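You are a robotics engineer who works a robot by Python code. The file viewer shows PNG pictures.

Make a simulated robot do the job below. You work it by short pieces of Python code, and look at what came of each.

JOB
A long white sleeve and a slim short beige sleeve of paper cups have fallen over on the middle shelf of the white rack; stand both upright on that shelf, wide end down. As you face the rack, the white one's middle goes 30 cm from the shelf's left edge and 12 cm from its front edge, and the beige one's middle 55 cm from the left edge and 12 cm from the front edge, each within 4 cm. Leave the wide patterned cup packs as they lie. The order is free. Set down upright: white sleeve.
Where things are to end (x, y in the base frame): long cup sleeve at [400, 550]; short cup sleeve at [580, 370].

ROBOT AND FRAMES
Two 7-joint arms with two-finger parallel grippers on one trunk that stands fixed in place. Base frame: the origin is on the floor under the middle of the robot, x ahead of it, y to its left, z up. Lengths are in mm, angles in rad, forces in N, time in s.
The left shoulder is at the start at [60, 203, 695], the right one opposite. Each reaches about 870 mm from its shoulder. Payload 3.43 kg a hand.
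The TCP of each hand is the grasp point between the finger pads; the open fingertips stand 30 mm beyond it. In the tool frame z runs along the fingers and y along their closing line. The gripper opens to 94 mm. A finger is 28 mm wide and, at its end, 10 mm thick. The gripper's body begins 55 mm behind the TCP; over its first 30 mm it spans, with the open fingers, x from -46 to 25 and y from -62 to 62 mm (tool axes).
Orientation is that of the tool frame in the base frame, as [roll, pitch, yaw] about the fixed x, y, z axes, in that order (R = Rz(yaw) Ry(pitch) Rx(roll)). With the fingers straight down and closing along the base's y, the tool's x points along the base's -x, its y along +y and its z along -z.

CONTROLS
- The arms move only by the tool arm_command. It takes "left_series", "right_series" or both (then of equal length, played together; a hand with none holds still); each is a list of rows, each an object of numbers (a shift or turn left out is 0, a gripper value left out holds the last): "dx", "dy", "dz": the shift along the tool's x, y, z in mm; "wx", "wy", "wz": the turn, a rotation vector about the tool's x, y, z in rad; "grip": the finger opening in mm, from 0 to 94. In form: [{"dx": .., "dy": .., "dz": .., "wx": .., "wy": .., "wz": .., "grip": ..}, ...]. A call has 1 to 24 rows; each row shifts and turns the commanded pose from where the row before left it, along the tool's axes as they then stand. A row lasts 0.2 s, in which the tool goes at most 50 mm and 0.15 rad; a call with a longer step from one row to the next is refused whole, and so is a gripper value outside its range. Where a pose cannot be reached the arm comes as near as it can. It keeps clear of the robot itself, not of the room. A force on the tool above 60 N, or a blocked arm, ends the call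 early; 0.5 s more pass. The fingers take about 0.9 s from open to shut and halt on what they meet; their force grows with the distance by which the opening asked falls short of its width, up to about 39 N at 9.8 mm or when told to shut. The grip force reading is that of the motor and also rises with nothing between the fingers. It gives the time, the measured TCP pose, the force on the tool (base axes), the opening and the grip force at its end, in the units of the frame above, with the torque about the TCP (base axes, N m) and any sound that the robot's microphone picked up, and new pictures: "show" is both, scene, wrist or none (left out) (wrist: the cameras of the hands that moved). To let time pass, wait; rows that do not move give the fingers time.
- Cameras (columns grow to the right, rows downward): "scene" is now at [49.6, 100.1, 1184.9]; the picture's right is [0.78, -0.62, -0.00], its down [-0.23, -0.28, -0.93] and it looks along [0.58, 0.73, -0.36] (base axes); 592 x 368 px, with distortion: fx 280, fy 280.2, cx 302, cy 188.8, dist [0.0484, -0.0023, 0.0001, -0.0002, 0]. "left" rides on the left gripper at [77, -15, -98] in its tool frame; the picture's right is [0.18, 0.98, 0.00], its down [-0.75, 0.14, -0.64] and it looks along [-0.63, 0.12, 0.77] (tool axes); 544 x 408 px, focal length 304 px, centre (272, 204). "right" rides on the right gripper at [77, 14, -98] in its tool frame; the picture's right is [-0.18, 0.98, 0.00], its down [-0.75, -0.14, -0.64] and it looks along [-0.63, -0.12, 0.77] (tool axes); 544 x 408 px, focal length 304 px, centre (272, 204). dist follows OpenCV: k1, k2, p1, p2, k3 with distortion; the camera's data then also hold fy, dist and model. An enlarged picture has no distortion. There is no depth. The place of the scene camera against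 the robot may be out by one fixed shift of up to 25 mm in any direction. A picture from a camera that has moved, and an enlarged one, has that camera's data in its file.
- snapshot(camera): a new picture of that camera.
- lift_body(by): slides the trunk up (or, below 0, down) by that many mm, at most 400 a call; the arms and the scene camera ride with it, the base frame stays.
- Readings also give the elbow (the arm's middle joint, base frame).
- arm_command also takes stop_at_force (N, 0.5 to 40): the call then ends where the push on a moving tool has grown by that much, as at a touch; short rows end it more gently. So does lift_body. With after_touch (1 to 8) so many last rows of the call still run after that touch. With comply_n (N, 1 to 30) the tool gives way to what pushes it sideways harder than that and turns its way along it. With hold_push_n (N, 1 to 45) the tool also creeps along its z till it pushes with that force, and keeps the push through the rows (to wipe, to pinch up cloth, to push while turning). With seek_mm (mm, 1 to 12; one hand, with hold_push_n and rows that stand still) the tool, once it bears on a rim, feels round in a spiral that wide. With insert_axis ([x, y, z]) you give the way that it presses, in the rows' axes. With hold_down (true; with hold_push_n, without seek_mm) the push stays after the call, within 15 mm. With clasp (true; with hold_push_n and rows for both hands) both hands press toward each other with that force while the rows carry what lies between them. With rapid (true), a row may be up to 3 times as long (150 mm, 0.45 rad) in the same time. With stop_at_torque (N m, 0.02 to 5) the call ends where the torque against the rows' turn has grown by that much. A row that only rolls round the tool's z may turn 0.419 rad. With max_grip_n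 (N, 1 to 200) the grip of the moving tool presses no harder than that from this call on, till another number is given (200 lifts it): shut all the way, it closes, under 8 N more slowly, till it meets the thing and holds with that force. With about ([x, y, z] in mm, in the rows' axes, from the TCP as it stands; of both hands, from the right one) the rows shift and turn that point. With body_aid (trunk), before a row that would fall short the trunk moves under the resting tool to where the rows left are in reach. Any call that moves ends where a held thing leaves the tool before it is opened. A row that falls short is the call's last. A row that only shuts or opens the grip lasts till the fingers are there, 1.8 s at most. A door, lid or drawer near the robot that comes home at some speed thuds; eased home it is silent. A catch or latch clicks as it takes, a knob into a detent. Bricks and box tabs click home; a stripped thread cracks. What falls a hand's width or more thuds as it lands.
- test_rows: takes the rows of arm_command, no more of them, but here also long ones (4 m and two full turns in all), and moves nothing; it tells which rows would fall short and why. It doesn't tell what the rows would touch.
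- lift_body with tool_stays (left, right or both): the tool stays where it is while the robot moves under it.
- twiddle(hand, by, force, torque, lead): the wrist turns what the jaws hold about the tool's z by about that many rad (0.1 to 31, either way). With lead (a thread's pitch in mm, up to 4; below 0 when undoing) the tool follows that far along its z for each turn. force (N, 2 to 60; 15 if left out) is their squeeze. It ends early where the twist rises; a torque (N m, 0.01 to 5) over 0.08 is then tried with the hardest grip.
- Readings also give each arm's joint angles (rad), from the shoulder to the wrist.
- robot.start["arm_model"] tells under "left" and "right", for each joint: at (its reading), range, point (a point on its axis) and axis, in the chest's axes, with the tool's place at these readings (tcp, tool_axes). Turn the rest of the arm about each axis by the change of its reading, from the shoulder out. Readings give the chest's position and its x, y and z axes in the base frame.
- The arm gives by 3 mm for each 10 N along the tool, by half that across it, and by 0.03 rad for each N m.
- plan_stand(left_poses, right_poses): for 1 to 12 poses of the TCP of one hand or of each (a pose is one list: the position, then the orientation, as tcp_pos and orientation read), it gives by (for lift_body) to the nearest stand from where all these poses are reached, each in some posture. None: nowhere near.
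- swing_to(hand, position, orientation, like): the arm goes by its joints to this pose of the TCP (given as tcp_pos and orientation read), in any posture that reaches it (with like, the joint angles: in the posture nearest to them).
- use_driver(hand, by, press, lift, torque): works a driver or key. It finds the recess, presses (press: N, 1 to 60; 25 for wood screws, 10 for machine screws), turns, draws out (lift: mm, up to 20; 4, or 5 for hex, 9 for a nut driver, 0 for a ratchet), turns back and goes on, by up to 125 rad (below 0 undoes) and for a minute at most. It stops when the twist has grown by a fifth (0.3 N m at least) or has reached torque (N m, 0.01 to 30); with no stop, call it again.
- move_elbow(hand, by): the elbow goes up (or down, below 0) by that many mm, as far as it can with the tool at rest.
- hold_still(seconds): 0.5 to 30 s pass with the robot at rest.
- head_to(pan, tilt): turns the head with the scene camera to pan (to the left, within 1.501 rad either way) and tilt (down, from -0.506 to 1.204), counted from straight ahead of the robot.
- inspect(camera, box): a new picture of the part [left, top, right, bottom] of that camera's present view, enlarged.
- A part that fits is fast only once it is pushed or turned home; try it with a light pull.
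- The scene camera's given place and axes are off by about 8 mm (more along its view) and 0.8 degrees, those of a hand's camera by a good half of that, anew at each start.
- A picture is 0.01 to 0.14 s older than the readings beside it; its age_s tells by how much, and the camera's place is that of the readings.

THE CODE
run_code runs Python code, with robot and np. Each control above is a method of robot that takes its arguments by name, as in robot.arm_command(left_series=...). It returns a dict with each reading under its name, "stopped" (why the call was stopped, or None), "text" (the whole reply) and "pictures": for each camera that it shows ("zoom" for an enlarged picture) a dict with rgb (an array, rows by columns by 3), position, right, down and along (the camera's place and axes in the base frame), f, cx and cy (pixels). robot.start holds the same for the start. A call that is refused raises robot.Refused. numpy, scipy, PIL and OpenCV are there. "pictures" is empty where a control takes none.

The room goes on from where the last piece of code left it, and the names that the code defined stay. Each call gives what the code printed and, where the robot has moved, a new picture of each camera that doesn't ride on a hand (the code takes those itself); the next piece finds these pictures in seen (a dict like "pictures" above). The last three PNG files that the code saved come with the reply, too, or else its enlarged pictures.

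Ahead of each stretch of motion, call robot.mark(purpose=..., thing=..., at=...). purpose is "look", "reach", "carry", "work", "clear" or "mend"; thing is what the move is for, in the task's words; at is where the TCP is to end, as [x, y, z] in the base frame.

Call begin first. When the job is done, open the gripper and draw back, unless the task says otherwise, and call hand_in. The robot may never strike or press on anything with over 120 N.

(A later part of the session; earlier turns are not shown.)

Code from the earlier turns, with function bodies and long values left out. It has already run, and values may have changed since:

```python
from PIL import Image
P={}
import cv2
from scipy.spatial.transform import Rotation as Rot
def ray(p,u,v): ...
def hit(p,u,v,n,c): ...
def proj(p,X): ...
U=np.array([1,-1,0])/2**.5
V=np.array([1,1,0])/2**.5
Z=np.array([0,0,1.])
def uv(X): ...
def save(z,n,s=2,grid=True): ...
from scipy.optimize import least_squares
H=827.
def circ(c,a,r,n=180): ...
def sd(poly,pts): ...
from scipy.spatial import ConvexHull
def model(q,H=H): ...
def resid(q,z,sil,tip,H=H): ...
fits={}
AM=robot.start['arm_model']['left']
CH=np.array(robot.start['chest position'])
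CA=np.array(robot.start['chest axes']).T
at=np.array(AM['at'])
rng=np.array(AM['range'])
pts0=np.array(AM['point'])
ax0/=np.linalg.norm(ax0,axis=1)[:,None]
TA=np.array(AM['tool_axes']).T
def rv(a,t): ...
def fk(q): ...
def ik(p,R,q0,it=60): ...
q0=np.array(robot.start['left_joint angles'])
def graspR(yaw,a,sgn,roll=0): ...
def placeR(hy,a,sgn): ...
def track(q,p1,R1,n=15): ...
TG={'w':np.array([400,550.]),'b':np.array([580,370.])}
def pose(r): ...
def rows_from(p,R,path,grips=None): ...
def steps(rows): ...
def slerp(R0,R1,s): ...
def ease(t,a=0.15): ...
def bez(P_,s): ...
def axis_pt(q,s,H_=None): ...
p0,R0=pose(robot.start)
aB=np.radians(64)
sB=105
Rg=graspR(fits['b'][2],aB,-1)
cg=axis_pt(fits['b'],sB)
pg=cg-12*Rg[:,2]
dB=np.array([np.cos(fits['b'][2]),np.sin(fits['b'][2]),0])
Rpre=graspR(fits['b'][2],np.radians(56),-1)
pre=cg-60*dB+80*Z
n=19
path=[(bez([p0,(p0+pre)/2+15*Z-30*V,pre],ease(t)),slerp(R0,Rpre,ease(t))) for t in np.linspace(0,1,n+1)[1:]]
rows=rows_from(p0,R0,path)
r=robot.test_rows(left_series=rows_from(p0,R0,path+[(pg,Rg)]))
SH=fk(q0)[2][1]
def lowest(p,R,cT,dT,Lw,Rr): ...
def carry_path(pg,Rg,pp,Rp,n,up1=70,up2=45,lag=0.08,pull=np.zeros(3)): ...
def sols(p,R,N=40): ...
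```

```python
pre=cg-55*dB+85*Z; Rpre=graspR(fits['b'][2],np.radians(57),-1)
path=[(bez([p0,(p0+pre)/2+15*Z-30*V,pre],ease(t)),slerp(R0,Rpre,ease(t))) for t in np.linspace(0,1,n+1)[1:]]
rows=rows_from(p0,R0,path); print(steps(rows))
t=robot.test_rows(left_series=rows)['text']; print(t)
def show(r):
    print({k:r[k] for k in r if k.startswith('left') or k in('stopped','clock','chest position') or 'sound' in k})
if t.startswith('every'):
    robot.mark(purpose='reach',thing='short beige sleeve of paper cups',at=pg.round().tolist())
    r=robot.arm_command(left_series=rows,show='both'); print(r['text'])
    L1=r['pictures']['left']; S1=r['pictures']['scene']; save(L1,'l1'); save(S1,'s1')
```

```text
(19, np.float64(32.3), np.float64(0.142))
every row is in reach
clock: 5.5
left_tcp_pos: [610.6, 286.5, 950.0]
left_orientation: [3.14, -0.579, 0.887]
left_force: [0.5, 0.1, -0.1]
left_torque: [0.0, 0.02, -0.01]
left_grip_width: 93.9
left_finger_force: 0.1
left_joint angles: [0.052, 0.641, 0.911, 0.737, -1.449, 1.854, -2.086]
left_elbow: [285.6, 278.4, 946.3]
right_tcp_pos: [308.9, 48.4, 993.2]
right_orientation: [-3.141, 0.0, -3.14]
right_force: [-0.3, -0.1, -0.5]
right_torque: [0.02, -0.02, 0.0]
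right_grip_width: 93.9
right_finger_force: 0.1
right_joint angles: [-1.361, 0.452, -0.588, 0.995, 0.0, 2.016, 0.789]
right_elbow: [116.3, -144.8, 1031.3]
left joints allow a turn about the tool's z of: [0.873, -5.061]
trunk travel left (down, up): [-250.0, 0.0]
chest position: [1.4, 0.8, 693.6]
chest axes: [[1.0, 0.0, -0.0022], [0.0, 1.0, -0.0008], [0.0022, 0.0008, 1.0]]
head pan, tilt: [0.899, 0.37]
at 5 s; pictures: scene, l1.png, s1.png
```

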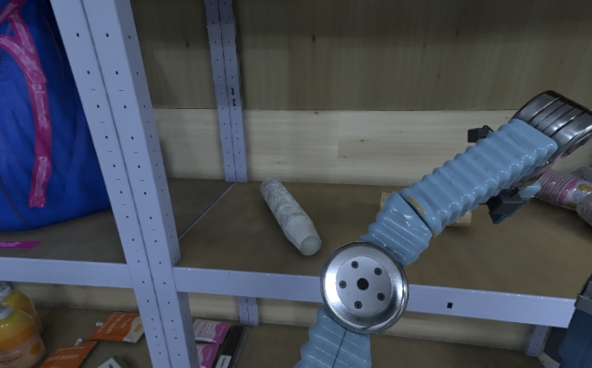

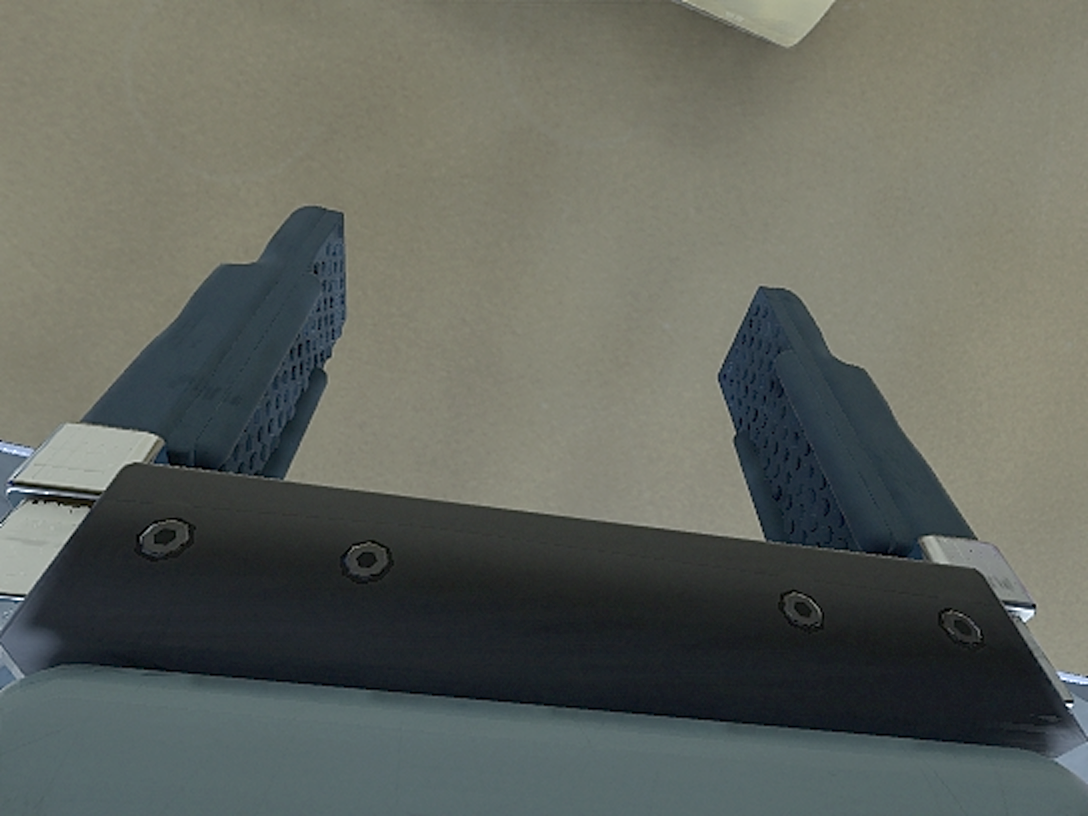

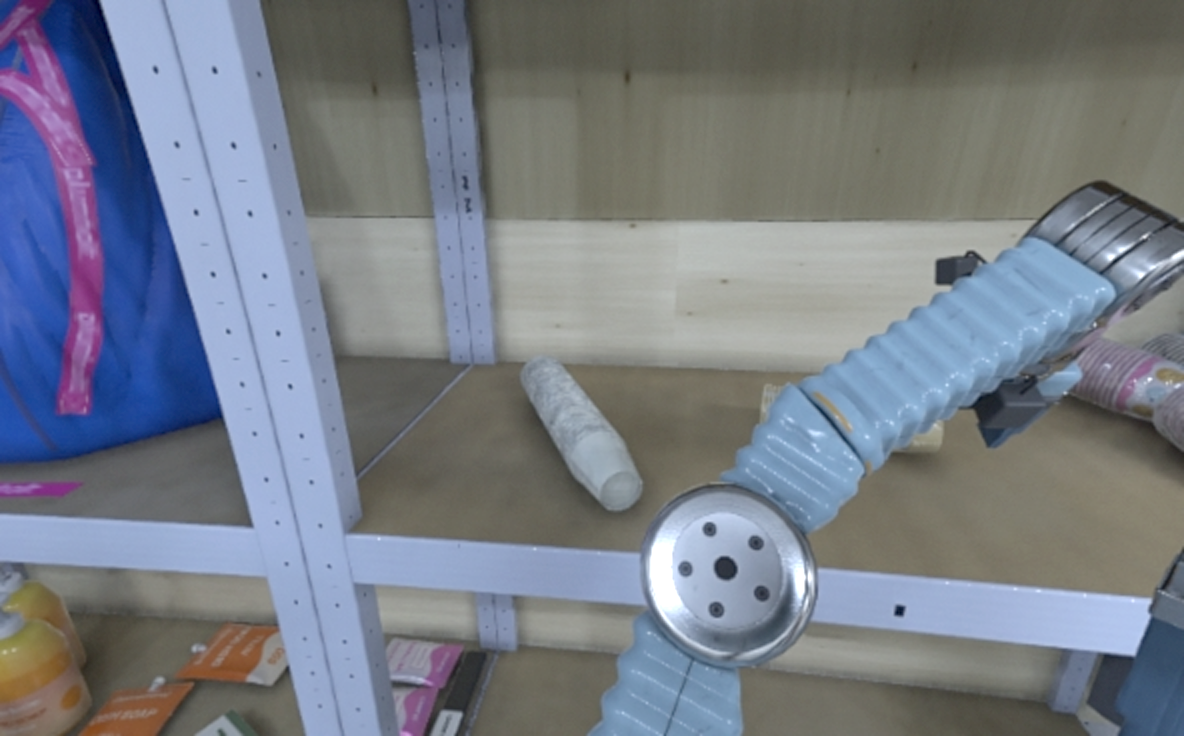

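```python
print('lowest fingertip on path',min(min((p+R@np.array([x,y,30]))[2] for x in(-14,14) for y in(-57,57)) for p,R in path))
rr=robot.inspect(camera='scene',box=[360,165,500,255]); ZB2=rr['pictures']['zoom']; save(ZB2,'zb2'); print(rr['text'])
L2=robot.snapshot(camera='left')['pictures']['left']
ZL=robot.inspect(camera='left',box=[300,0,460,100])['pictures']['zoom']; save(ZL,'zl')
ZW2=robot.inspect(camera='scene',box=[230,165,360,275])['pictures']['zoom']; save(ZW2,'zw2')
print({k:v for k,v in L2.items() if k!='rgb'})
print(np.abs(L2['rgb'][:40].astype(int)-L1['rgb'][:40]).mean())
print(uv(hit(L2,395,24,Z,863)),uv(hit(S1,470,217,Z,863)),uv(hit(S1,381,205,Z,863)))
for px in [(5,443),(1080,675)]: print(uv(hit(L2,px[0]/2,px[1]/2,Z,827)))
```

```text
lowest fingertip on path 915.1433979793677
4.17 times; it has an f, cx and cy of its own
{'position': array([ 604.2,  305.7, 1072.9]), 'right': array([ 0.858, -0.503,  0.102]), 'down': array([-0.513, -0.849,  0.129]), 'along': array([ 0.022, -0.163, -0.987]), 'f': 304.4, 'cx': 272.0, 'cy': 204.0, 'age_s': 0.03}
6.459773284313726
[288.9 760.8 863. ] [306.3 781.  863. ] [100.3 828.3 863. ]
[ 48.2 556.7 827. ]
[527.7 555.4 827. ]
at 5 s; pictures: zb2.png, zl.png, zw2.png
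```

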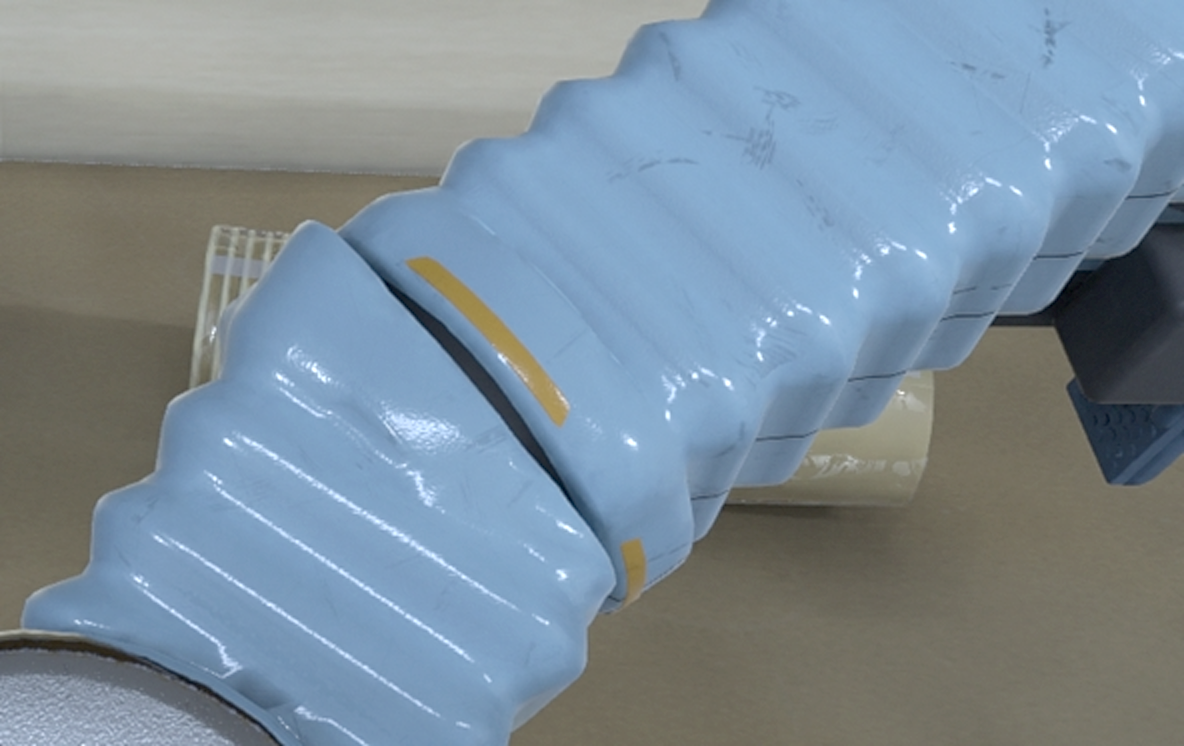

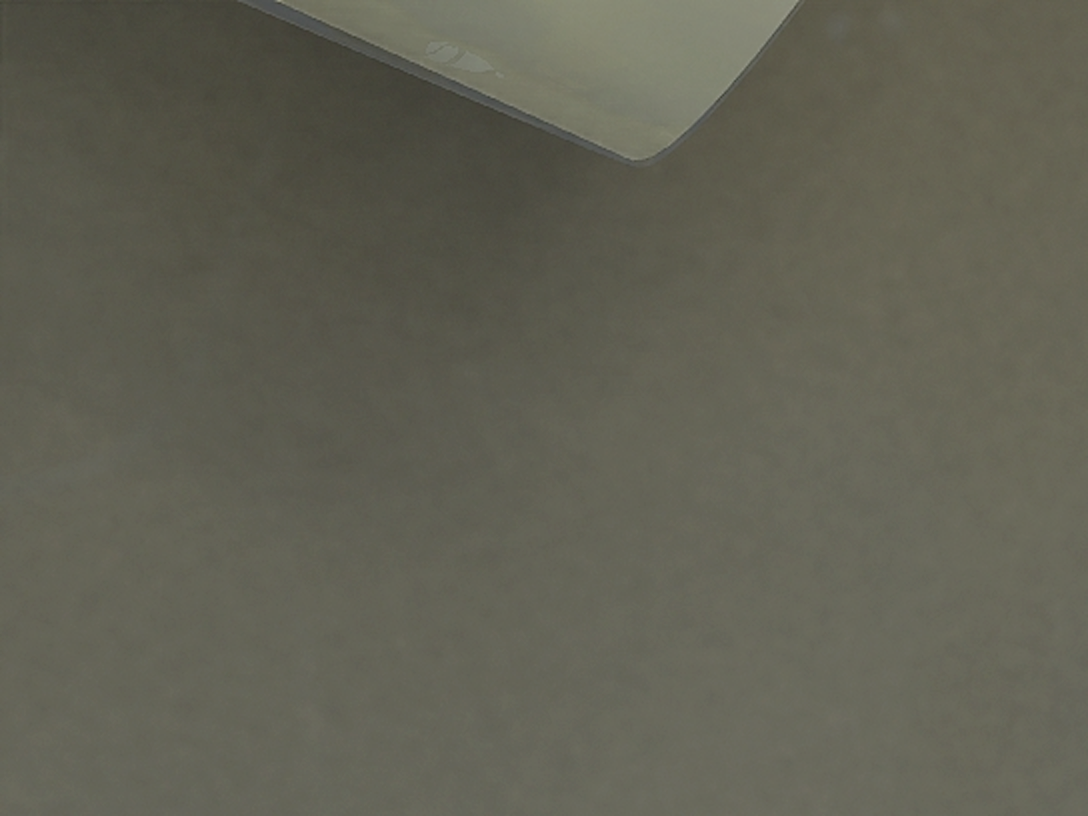

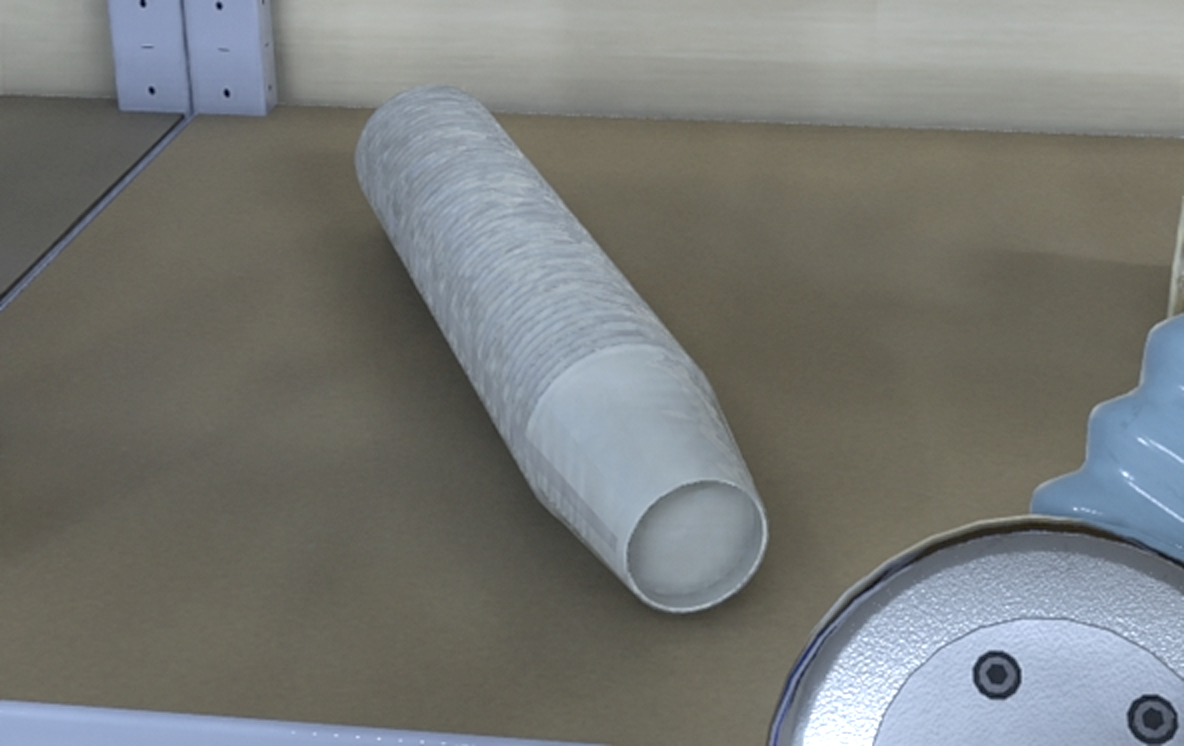

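```python
p1,R1=pose(r)
for x in(14,-14):
    for y in(-47,47): print(x,y,proj(L2,p1+R1@np.array([x,y,30.]))*2)
print('cam in tool',R1.T@(L2['position']-p1),R1.T@L2['right'],R1.T@L2['down'],R1.T@L2['along'])
FL=robot.inspect(camera='left',box=[90,90,230,195])['pictures']['zoom']; save(FL,'fl')
FR=robot.inspect(camera='left',box=[320,125,460,230])['pictures']['zoom']; save(FR,'fr')
ZH=robot.inspect(camera='scene',box=[440,110,592,235])['pictures']['zoom']; save(ZH,'zh')
print(proj(ZH,L2['position'])*2,[ (proj(ZH,p1+R1@np.array([x,y,30.]))*2).round() for x in(14,-14) for y in(47,57)])
def silres(q,z,sil,H_):
    al=np.vstack([proj(z,c) for c in model(q,H_)]); return sd(al[ConvexHull(al).vertices],np.array(sil)/2)
silB2=[(213,226),(250,229),(288,233),(204,270),(196,320),(190,380),(735,504),(820,505),(900,505),(920,485),(932,430),(933,380)]
silL=[(240,2),(400,68),(560,135),(640,166),(690,135),(750,66),(803,2)]
for H_ in(820,823,827):
    k=(1185-H_)/(1185-827); sh=fits['b'][3:]*k
    s=least_squares(lambda x:silres(np.r_[x,sh],ZB2,silB2,H_),[766,342,2.14],x_scale=[1,1,.01]); print(H_,'scene',s.x,s.fun.std())
    s=least_squares(lambda x:silres(np.r_[x,sh],ZL,silL,H_),[766,342,2.14],x_scale=[1,1,.01]); print(H_,'hand',s.x,s.fun.std())
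```

```text
14 -47 [[356.188 228.542]]
14 47 [[761.051 297.853]]
-14 -47 [[357.592 334.66 ]]
-14 47 [[717.984 389.076]]
cam in tool [ 76.323 -16.936 -96.964] [ 0.183  0.983 -0.001] [-0.752  0.14  -0.645] [-0.634  0.118  0.765]
[[418.294 204.333]] [array([[492., 601.]]), array([[521., 601.]]), array([[522., 674.]]), array([[553., 674.]])]
820 scene [780.447 343.28    2.128] 1.2366971891195295
820 hand [772.005 347.903   2.133] 0.3938924495710816
823 scene [774.443 341.274   2.129] 1.235103794386596
823 hand [770.014 347.439   2.133] 0.3928079153327014
827 scene [766.439 338.601   2.129] 1.2329381545924238
827 hand [767.36  346.821   2.133] 0.3919613850575684
at 5 s; pictures: fl.png, fr.png, zh.png
```

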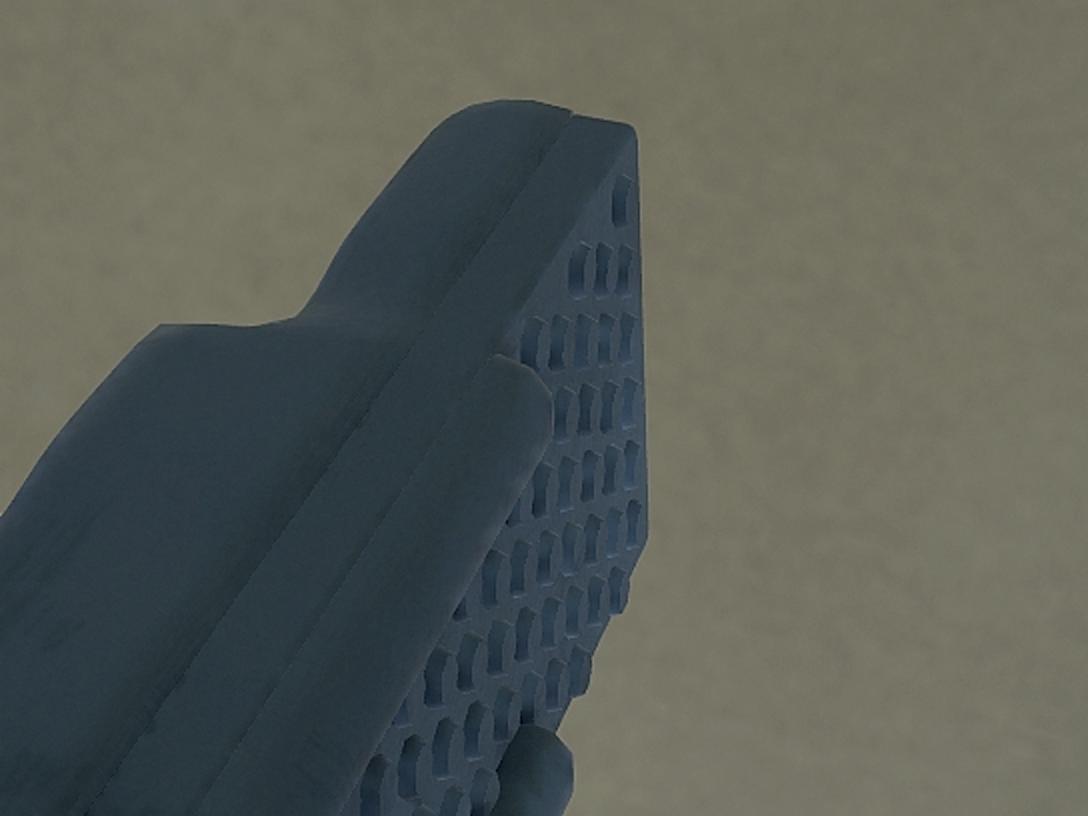

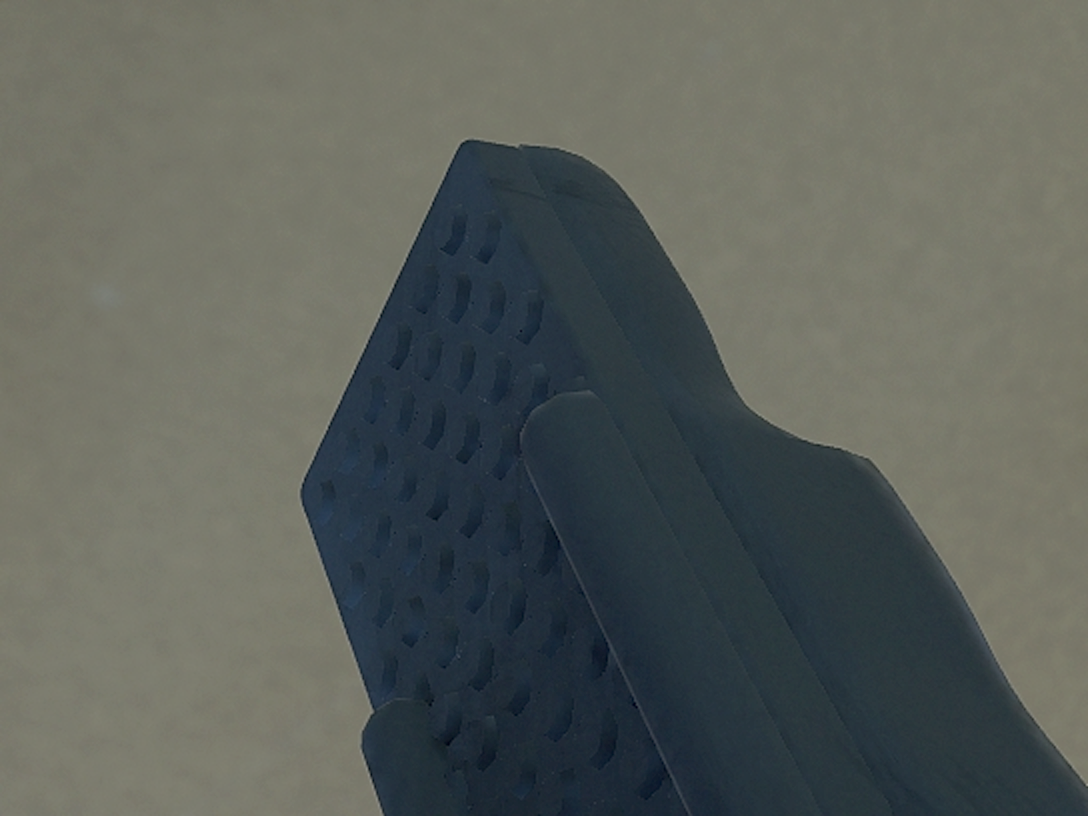

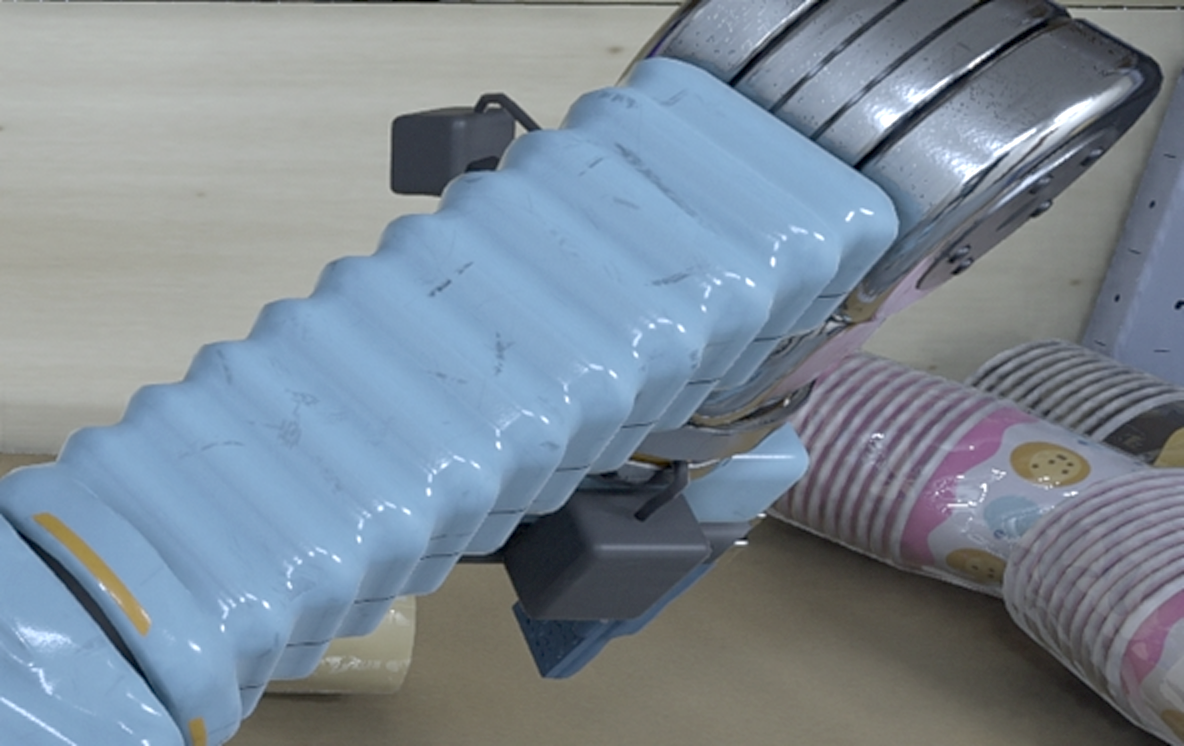

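```python
def cam_tool(c,p,R): return dict(c,position=R.T@(c['position']-p),right=R.T@c['right'],down=R.T@c['down'],along=R.T@c['along'])
def cam_adj(c,x,R=np.eye(3)):
    Q=Rot.from_rotvec(R@x[3:6]).as_matrix()
    return dict(c,position=c['position']+R@x[:3],right=Q@c['right'],down=Q@c['down'],along=Q@c['along'])
obs=[(FL,(1,-1),(637,124)),(FL,(-1,-1),(648,540)),(FR,(1,1),(465,138)),(FR,(-1,1),(299,492))]
def rc(x):
    out=[]
    for c,(sx,sy),px in obs:
        out+=list((proj(cam_adj(cam_tool(c,p1,R1),x),np.array([sx*(14+x[6]),sy*(47+x[7]),30+x[8]]))[0]-np.array(px)/2)/1.5)
    return np.r_[out,x[:3]/3,x[3:6]/0.005,x[6]/.4,x[7]/1.,x[8]/.5]
s=least_squares(rc,np.zeros(9),x_scale=[1,1,1,.01,.01,.01,1,1,1]); CX=s.x; print(s.x,s.fun)
for px in[(592,617),(650,545),(640,495)]:
    print('box',R1.T@(hit(ZH,px[0]/2,px[1]/2,R1[:,1],R1[:,1]@p1+6)-p1))
ZLc=cam_adj(ZL,CX,R1)
for H_ in(823,827,831):
    k=(1185-H_)/(1185-827); sh=fits['b'][3:]*k
    s=least_squares(lambda x:silres(np.r_[x,sh],ZLc,silL,H_),[766,342,2.14],x_scale=[1,1,.01]); print(H_,'hand',s.x,s.fun.std())
    print('  edge',[uv(hit(cam_adj(L2,CX,R1),px[0]/2,px[1]/2,Z,H_))[1] for px in [(5,443),(1080,675)]],[uv(hit(cam_adj(P['left'],CX,R0),px[0]/2,px[1]/2,Z,H_))[1] for px in [(370,490),(934,191)]])
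fb=np.r_[768,346,2.131,fits['b'][3:]]
sB=98
cg=axis_pt(fb,sB); print(cg)
for a in[75,80,85,90,100]:
    for ph in[32,34,36,38,40,42]:
        Rg=graspR(fb[2],np.radians(a),-1,-np.radians(ph)); pg=cg-22*Rg[:,2]
        dist=np.linalg.norm(pg-205*Rg[:,2]-SH)
        if 650<dist<668:
            print(a,ph,Rg[:,2],round(dist),robot.test_rows(left_series=rows_from(p1,R1,[(pg-45*Rg[:,2],Rg),(pg,Rg)]))['text'][:150])
```

```text
[-2.824  1.909 -0.86   0.    -0.002 -0.002 -0.272  0.782  0.024] [ 0.166  0.134 -0.138  0.098 -0.012 -0.311 -0.01   0.147 -0.941  0.636 -0.287  0.087 -0.351 -0.46  -0.679  0.782  0.048]
box [-46.844   6.    -61.914]
box [-42.75    6.    -92.052]
box [-29.935   6.    -96.628]
823 hand [768.852 343.88    2.136] 0.3937934125172853
  edge [np.float64(552.2), np.float64(551.8)] [np.float64(559.1), np.float64(558.4)]
827 hand [766.203 343.264   2.136] 0.3945582165233903
  edge [np.float64(553.6), np.float64(553.2)] [np.float64(556.4), np.float64(555.8)]
831 hand [763.547 342.643   2.135] 0.39509082737456036
  edge [np.float64(555.0), np.float64(554.6)] [np.float64(553.7), np.float64(553.1)]
[715.927 429.02  862.928]
75 40 [ 0.388  0.549 -0.74 ] 667 left hand would fall short: row 1, 2 (row 1: the arm is stretched; short by 6.0 mm and 0.052 rad; no clear posture reaches the last pose from here; it
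75 42 [ 0.41   0.563 -0.718] 660 every row is in reach
80 40 [ 0.444  0.483 -0.754] 661 every row is in reach
80 42 [ 0.466  0.497 -0.732] 653 every row is in reach
85 38 [ 0.473  0.4   -0.785] 662 every row is in reach
85 40 [ 0.496  0.414 -0.763] 655 every row is in reach
90 36 [ 0.498  0.312 -0.809] 665 every row is in reach
90 38 [ 0.522  0.327 -0.788] 657 every row is in reach
100 34 [ 0.559  0.146 -0.816] 665 every row is in reach
100 36 [ 0.583  0.16  -0.797] 657 every row is in reach
at 5 s; pictures: scene
```

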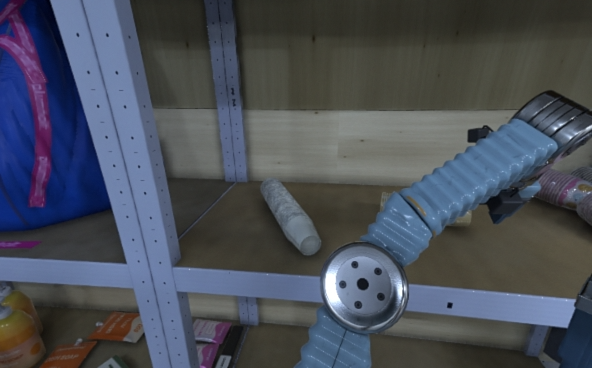

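```python
H=830.; k=(1185-H)/(1185-827)
fb=np.r_[764.2,342.8,2.135,fits['b'][3:]*k]
def hand_pts(w):
    o=[]
    for sy in(-1,1):
        for x in(-14,0,14):
            for z in np.arange(-50,31,5.):
                o.append([x,sy*w/2,z]); o.append([x,sy*(w/2+(10 if z>10 else 19)),z])
    for x in np.linspace(-47,25,7):
        for y in np.linspace(-66,66,13):
            for z in(-55,-75,-95): o.append([x,y,z])
    for dx in(-20,20):
        for dy in(-20,20):
            for dz in(-25,12): o.append([80+dx,-15+dy,-98+dz])
    return np.array(o)
def sl_dist(X,n,d,L,Lc,R_,r_):
    s=(X-n)@d; rad=np.linalg.norm(X-n-s[:,None]*d,axis=1); rr=np.interp(s,[0,Lc],[r_,R_])
    ds=np.maximum(-s,s-L); dr=rad-rr
    return np.where((ds>0)&(dr>0),np.hypot(ds,dr),np.maximum(ds,dr))
def lying(q): return (axis_pt(q,0),np.array([np.cos(q[2]),np.sin(q[2]),0]),*q[3:])
def clear(path,w,sl):
    ws=np.broadcast_to(w,len(path))
    return np.array([[sl_dist(p+hand_pts(w_)@R.T,*sl).min(),(p+hand_pts(w_)@R.T)[:,2].min()-H] for (p,R),w_ in zip(path,ws)]).T.round(1)
aB=np.radians(82); phB=np.radians(39); sB=98
cg=axis_pt(fb,sB); Rg=graspR(fb[2],aB,-1,-phB); pg=cg-22*Rg[:,2]; pre=cg-68*Rg[:,2]
print(pg,pre,np.linalg.norm(pg-205*Rg[:,2]-SH))
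n=12
path=[(bez([p1,pre-45*Rg[:,2]-10*Z,pre],ease(t)),slerp(R1,Rg,ease(min(1,t*1.08)))) for t in np.linspace(0,1,n+1)[1:]]
rows=rows_from(p1,R1,path); print(steps(rows)); print(clear(path,94,lying(fb)))
print([round(np.linalg.norm(p-205*R[:,2]-SH)) for p,R in path])
print(robot.test_rows(left_series=rows_from(p1,R1,path+[(pg,Rg)]))['text'])
nB=np.array([np.sin(fb[2]),-np.cos(fb[2]),0])
for hy in[-15,0,15,30]:
    Rp=placeR(np.radians(hy),aB,-1); pp=np.r_[TG['b'],H+fb[3]-sB]-22*Rp[:,2]
    cp=carry_path(pg,Rg,pp+20*Z,Rp,8,up1=50,pull=-45*nB)
    print(hy,round(np.degrees(Rot.from_matrix(Rp@Rg.T).magnitude())),robot.test_rows(left_series=rows_from(p1,R1,path[2::3]+[(pg,Rg)]+cp+[(pp,Rp),(pp-70*Rp[:,2],Rp)]))['text'])
```

```text
[701.847 415.693 882.558] [681.046 394.953 917.959] 659.5677930425805
(12, np.float64(17.7), np.float64(0.14))
[[104.3  90.3  75.4  63.7  53.8  44.3  36.9  32.   28.9  26.5  24.3  23.4]
 [ 85.3  79.7  73.2  66.7  60.4  54.2  48.3  42.7  37.5  32.7  28.8  27.5]]
[643, 646, 649, 652, 654, 656, 657, 658, 658, 658, 658, 659]
every row is in reach
-15 90 every row is in reach
0 92 every row is in reach
15 95 every row is in reach
30 100 every row is in reach
at 5 s; pictures: scene
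```

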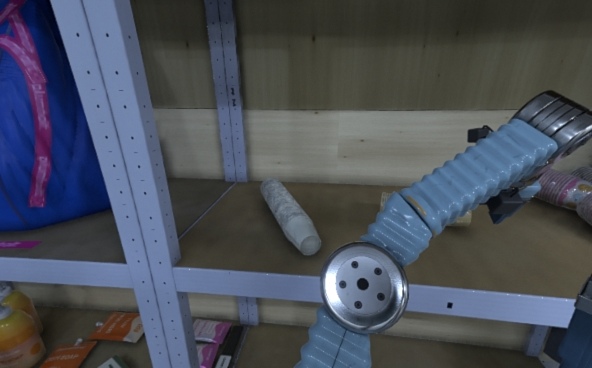

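```python
robot.mark(purpose='reach',thing='short beige sleeve of paper cups',at=pg.round().tolist())
r=robot.arm_command(left_series=rows,show='both'); show(r); cmd=(pre.copy(),Rg.copy())
p2,R2=pose(r); print(p2-pre,Rot.from_matrix(R2@Rg.T).as_rotvec())
L3=cam_adj(r['pictures']['left'],CX,R2); save(L3,'l3')
def overlay(z,cs,n):
    im=cv2.resize(z['rgb'],None,fx=2,fy=2,interpolation=cv2.INTER_CUBIC); im=np.clip((im/255.)**0.7*290,0,255).astype(np.uint8)
    for c in cs: cv2.polylines(im,[(proj(z,c)*2).astype(np.int32)],True,(255,0,0),1)
    Image.fromarray(im).save(n+'.png')
overlay(L3,model(fb,H),'l3o')
```

```text
{'stopped': None, 'clock': 8.2, 'left_tcp_pos': [681.2, 395.7, 916.3], 'left_orientation': [2.453, -0.112, 2.224], 'left_force': [1.0, 0.3, 0.2], 'left_torque': [0.02, 0.01, -0.01], 'left_grip_width': 93.9, 'left_finger_force': 0.1, 'left_joint angles': [0.119, 0.766, 0.792, 0.457, -1.468, 1.564, -1.028], 'left_elbow': [319.1, 285.5, 906.9], "left joints allow a turn about the tool's z of": [1.92, -4.014], 'chest position': [1.5, 0.9, 693.6]}
[ 0.154  0.747 -1.659] [ 0.005 -0.     0.   ]
at 8 s; pictures: scene, l3.png, l3o.png
```

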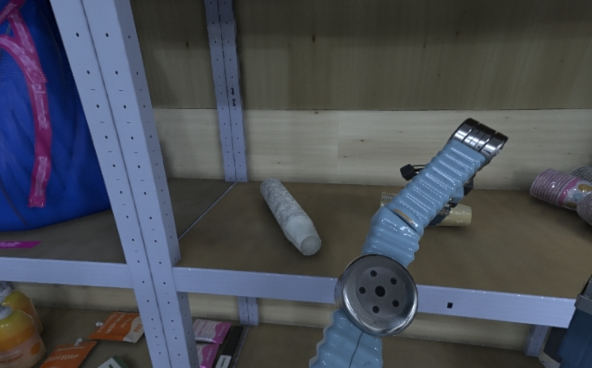

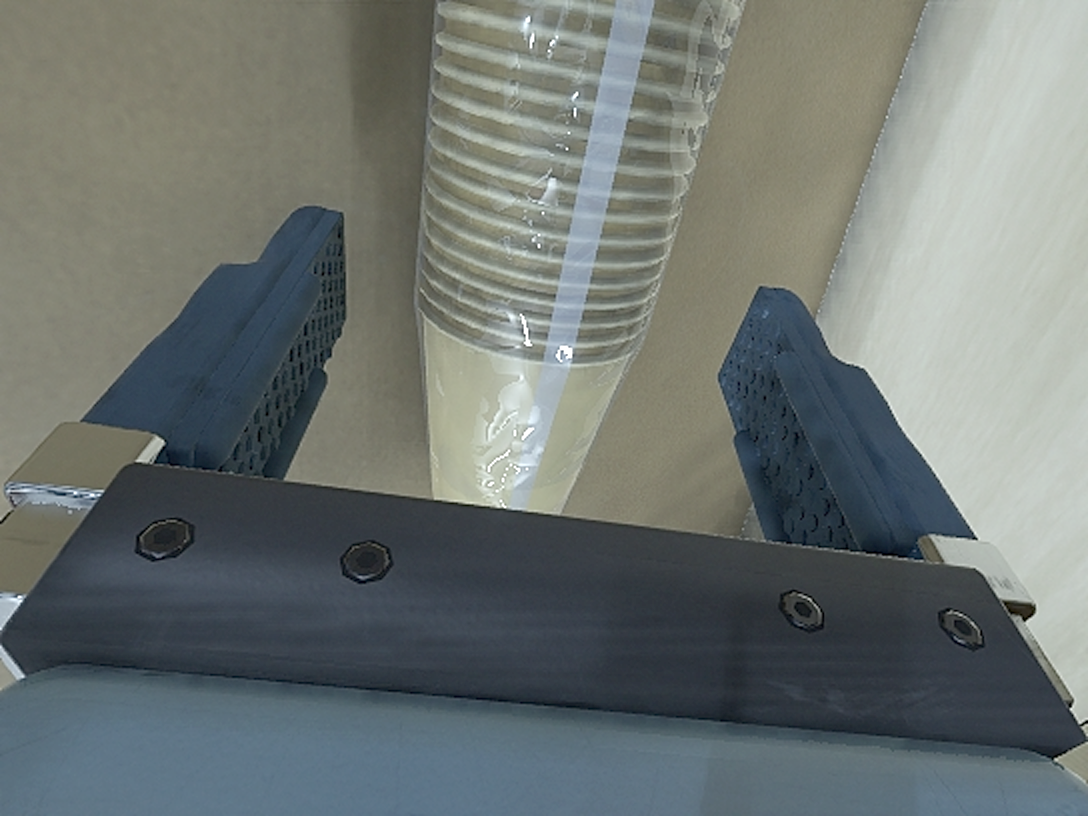

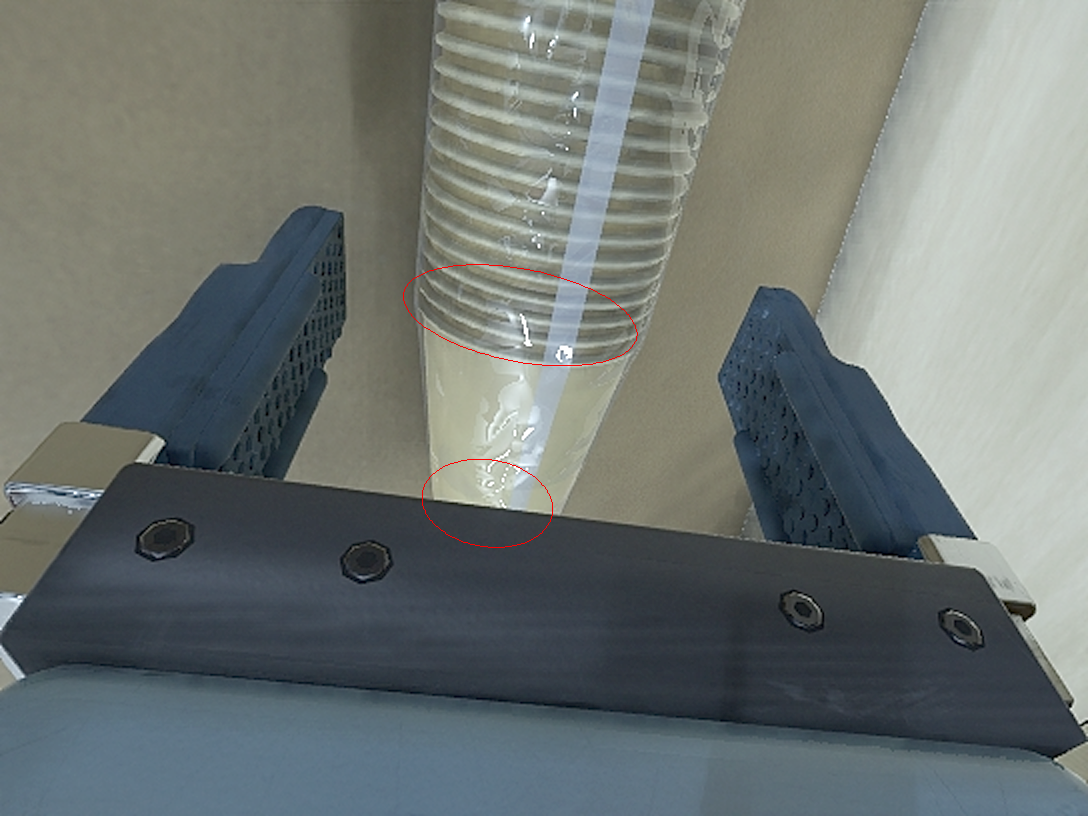

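```python
sil3=[(435,3),(429,80),(424,160),(419,230),(415,300),(422,390),(432,495),(745,5),(722,88),(700,160),(672,255),(648,332),(608,420),(566,508)]
def rj(x):
    q=np.r_[x[:3],205,x[3:6]]
    return np.r_[silres(q,L3,sil3,x[6]),silres(q,ZLc,silL,x[6])/3]
s=least_squares(rj,[764,343,2.135,77,36,24.5,830],x_scale=[1,1,.01,1,1,1,1]); print(s.x,s.fun.std())
for H_ in(827,830,833):
    s2=least_squares(lambda x:silres(np.r_[x[:3],205,77,x[3:5]],L3,sil3,H_),[764,343,2.135,36,24.5],x_scale=[1,1,.01,1,1]); 
    q=np.r_[s2.x[:3],205,77,s2.x[3:5]]; print(H_,s2.x,s2.fun.std(),R2.T@(axis_pt(q,sB,H_)-p2))
q=np.r_[s.x[:3],205,s.x[3:6]]; print(R2.T@(axis_pt(q,sB,s.x[6])-p2))
ZS=robot.inspect(camera='scene',box=[370,150,490,240])['pictures']['zoom']; overlay(ZS,model(q,s.x[6]),'zs')
```

```text
[781.534 349.136   2.132  73.945  40.486  32.028 809.69 ] 0.8371311244344336
827 [770.273 345.66    2.143  36.686  25.512] 0.2173737330139721 [-2.096  3.759 71.359]
830 [767.803 345.407   2.143  36.023  24.801] 0.21881239933293084 [-0.543  3.5   68.325]
833 [765.206 345.315   2.143  35.362  24.14 ] 0.2188123993138119 [ 1.215  3.234 65.315]
[-7.761  4.922 89.097]
at 8 s; pictures: zs.png
```

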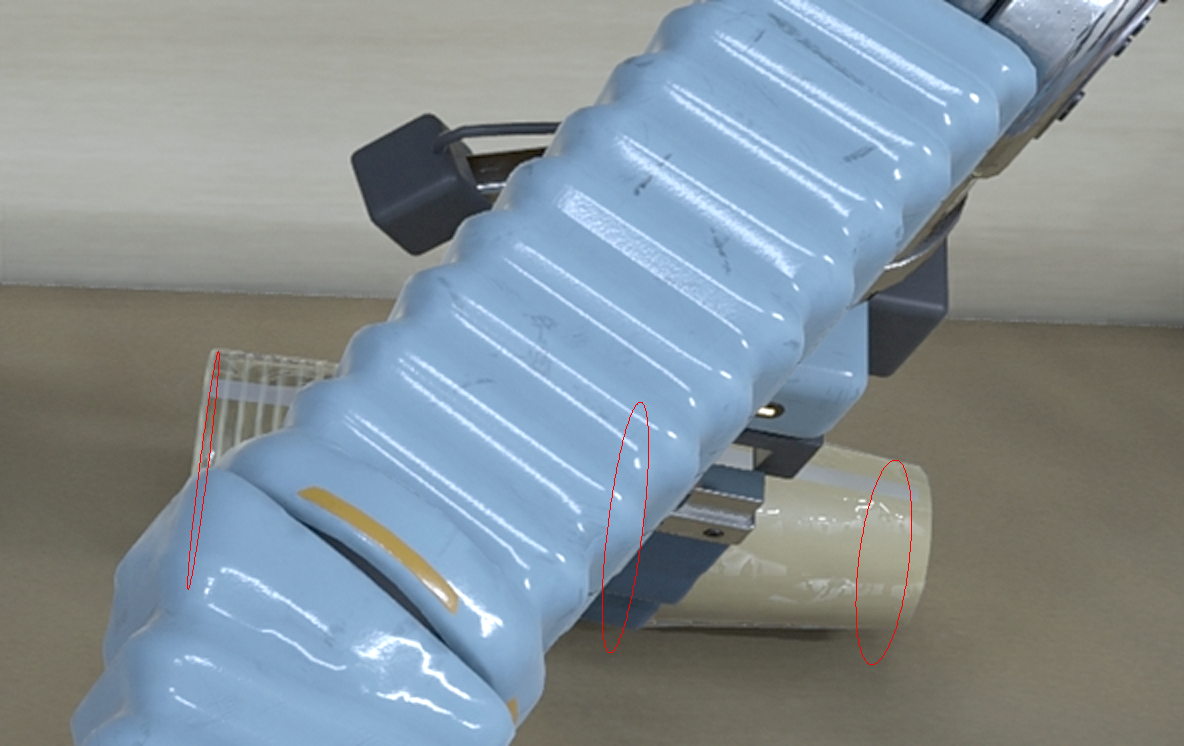

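```python
H=831.
fb=np.array([766.9,345.4,2.141,205,77,35.8,24.6])
cg=axis_pt(fb,sB); Rg=graspR(fb[2],aB,-1,-np.radians(39.5))
off=p2-pre
tgt=lambda dd: cg-dd*Rg[:,2]+1.2*Rg[:,1]-off
ds=[63,58,53,48,43,38,34,31,29,27.5,26,24.5,23,21.5,20]
path=[((tgt(dd) if i>=2 else tgt(dd)+(cmd[0]-tgt(68))*(2-i)/3),slerp(cmd[1],Rg,min(1,(i+1)/3))) for i,dd in enumerate(ds)]
rows=rows_from(*cmd,path,grips=[90,85,80]+[None]*12); print(steps(rows)); print(clear([(p+off,R) for p,R in path],80,lying(fb)))
t=robot.test_rows(left_series=rows)['text']; print(t)
if t.startswith('every'):
    r=robot.arm_command(left_series=rows,stop_at_force=3,show='wrist'); print(r['text'][:900])
    p3,R3=pose(r); print('axis in tool',R3.T@(cg-p3))
    L4=cam_adj(r['pictures']['left'],CX,R3); overlay(L4,model(fb,H),'l4')
```

```text
(15, np.float64(5.0), np.float64(0.004))
[[12.7 11.3  8.2  6.1  4.5  3.5  3.1  3.   3.   3.   3.   3.   3.   3.   3. ]
 [26.4 23.6 20.8 17.  13.2  9.4  6.3  4.   2.5  1.3  0.2 -0.9 -2.1 -3.2 -4.4]]
every row is in reach
clock: 10.6
left_tcp_pos: [701.4, 413.5, 895.2]
left_orientation: [2.444, -0.116, 2.231]
left_force: [0.7, -0.1, -0.3]
left_torque: [0.04, -0.03, 0.0]
left_grip_width: 80.1
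left_finger_force: 0.2
left_joint angles: [0.086, 0.873, 0.808, 0.271, -1.534, 1.525, -1.119]
left_elbow: [340.3, 268.2, 886.4]
right_tcp_pos: [308.9, 48.6, 993.2]
right_orientation: [-3.141, 0.0, -3.14]
right_force: [-0.6, 0.7, -0.1]
right_torque: [0.0, 0.0, -0.02]
right_grip_width: 93.9
right_finger_force: 0.0
right_joint angles: [-1.363, 0.45, -0.588, 0.998, -0.002, 2.012, 0.791]
right_elbow: [114.5, -145.7, 1032.4]
left joints allow a turn about the tool's z of: [1.92, -4.189]
trunk travel left (down, up): [-250.0, 0.0]
chest position: [1.5, 0.9, 694.0]
chest axes: [[1.0, 0.0, -0.0024], [0.0, 1.0, -0.001], [0.0024, 0.001, 1.0]]
head pan, tilt: [0.899, 0.37]
stopped in row 9 (left hand): the force on the tool chang
axis in tool [ 0.332 -3.999 34.006]
at 11 s; pictures: scene, l4.png
```

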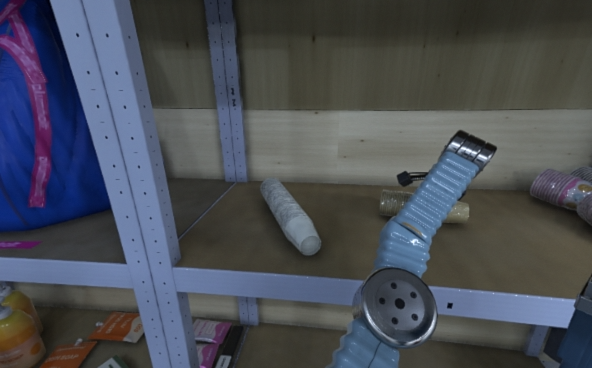

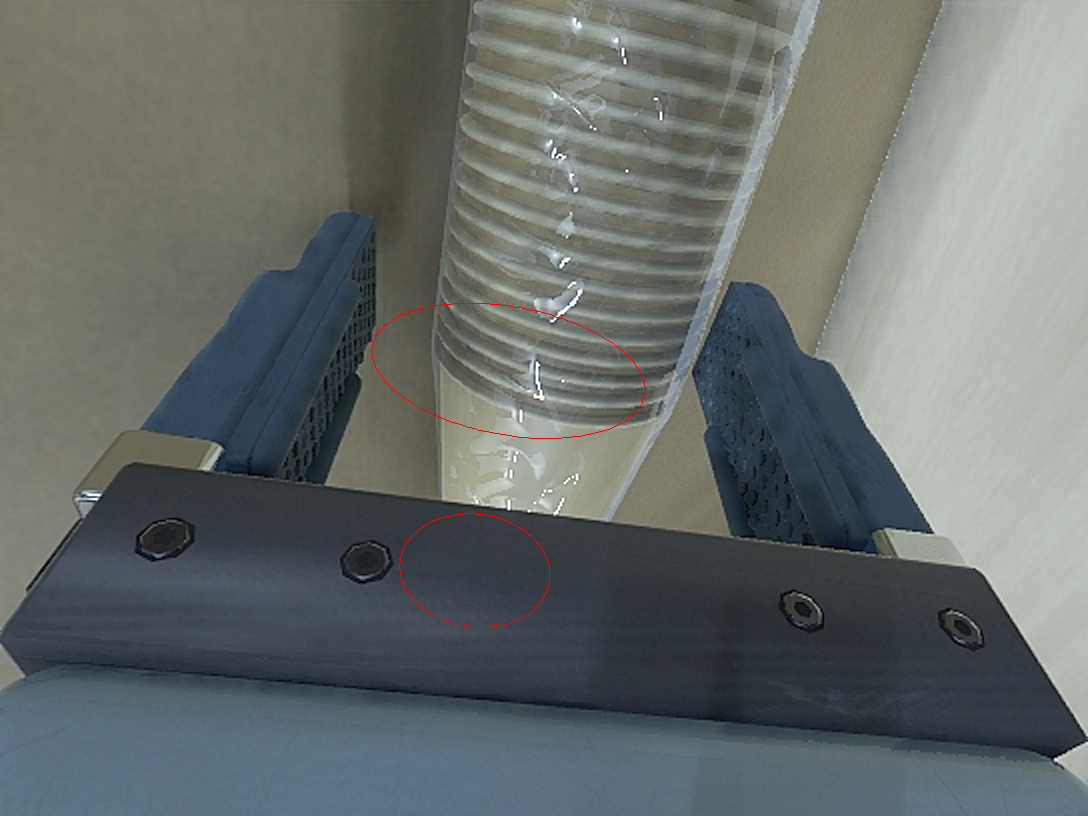

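```python
print(r['text'][820:])
rr=robot.snapshot(camera='left'); L5=cam_adj(rr['pictures']['left'],CX,R3); save(L5,'l5')
print(R3.T@(rr['pictures']['left']['position']-p3))
ZS=robot.inspect(camera='scene',box=[370,150,490,240])['pictures']['zoom']; overlay(ZS,model(fb,H),'zs')
ZF=cam_adj(robot.inspect(camera='left',box=[130,70,410,280])['pictures']['zoom'],CX,R3); save(ZF,'zf')
sil4=[(470,3),(461,90),(450,180),(441,260),(433,335),(437,420),(441,495),(819,5),(790,88),(755,190),(722,290),(680,398),(645,460),(611,518)]
for R_ in(35,35.8,36.6):
    s2=least_squares(lambda x:silres(np.r_[x[:3],205,77,R_,x[4]],L5,sil4,x[3]),[784,353,2.135,831,24.5],x_scale=[1,1,.01,1,1]); 
    q=np.r_[s2.x[:3],205,77,R_,s2.x[4]]; print(R_,s2.x,s2.fun.std(),R3.T@(axis_pt(q,sB,s2.x[3])-p3))
print('lowest finger',(p3+hand_pts(80)@R3.T)[:,2].min())
```

```text
n, tilt: [0.899, 0.37]
stopped in row 9 (left hand): the force on the tool changed by as much as was asked; the commanded pose now lies on the row's line, as far along as the tool got
[ 75.866 -14.866 -99.58 ]
35 [779.577 352.119   2.126 833.66   23.118] 0.5357476096245303 [-2.047  9.35  42.389]
35.8 [782.687 352.089   2.126 830.502  23.918] 0.5357475449881409 [-4.238  9.857 45.579]
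36.6 [785.796 352.059   2.126 827.343  24.718] 0.5357475942973843 [-6.428 10.363 48.769]
lowest finger 838.8395533393068
at 11 s; pictures: l5.png, zs.png, zf.png
```

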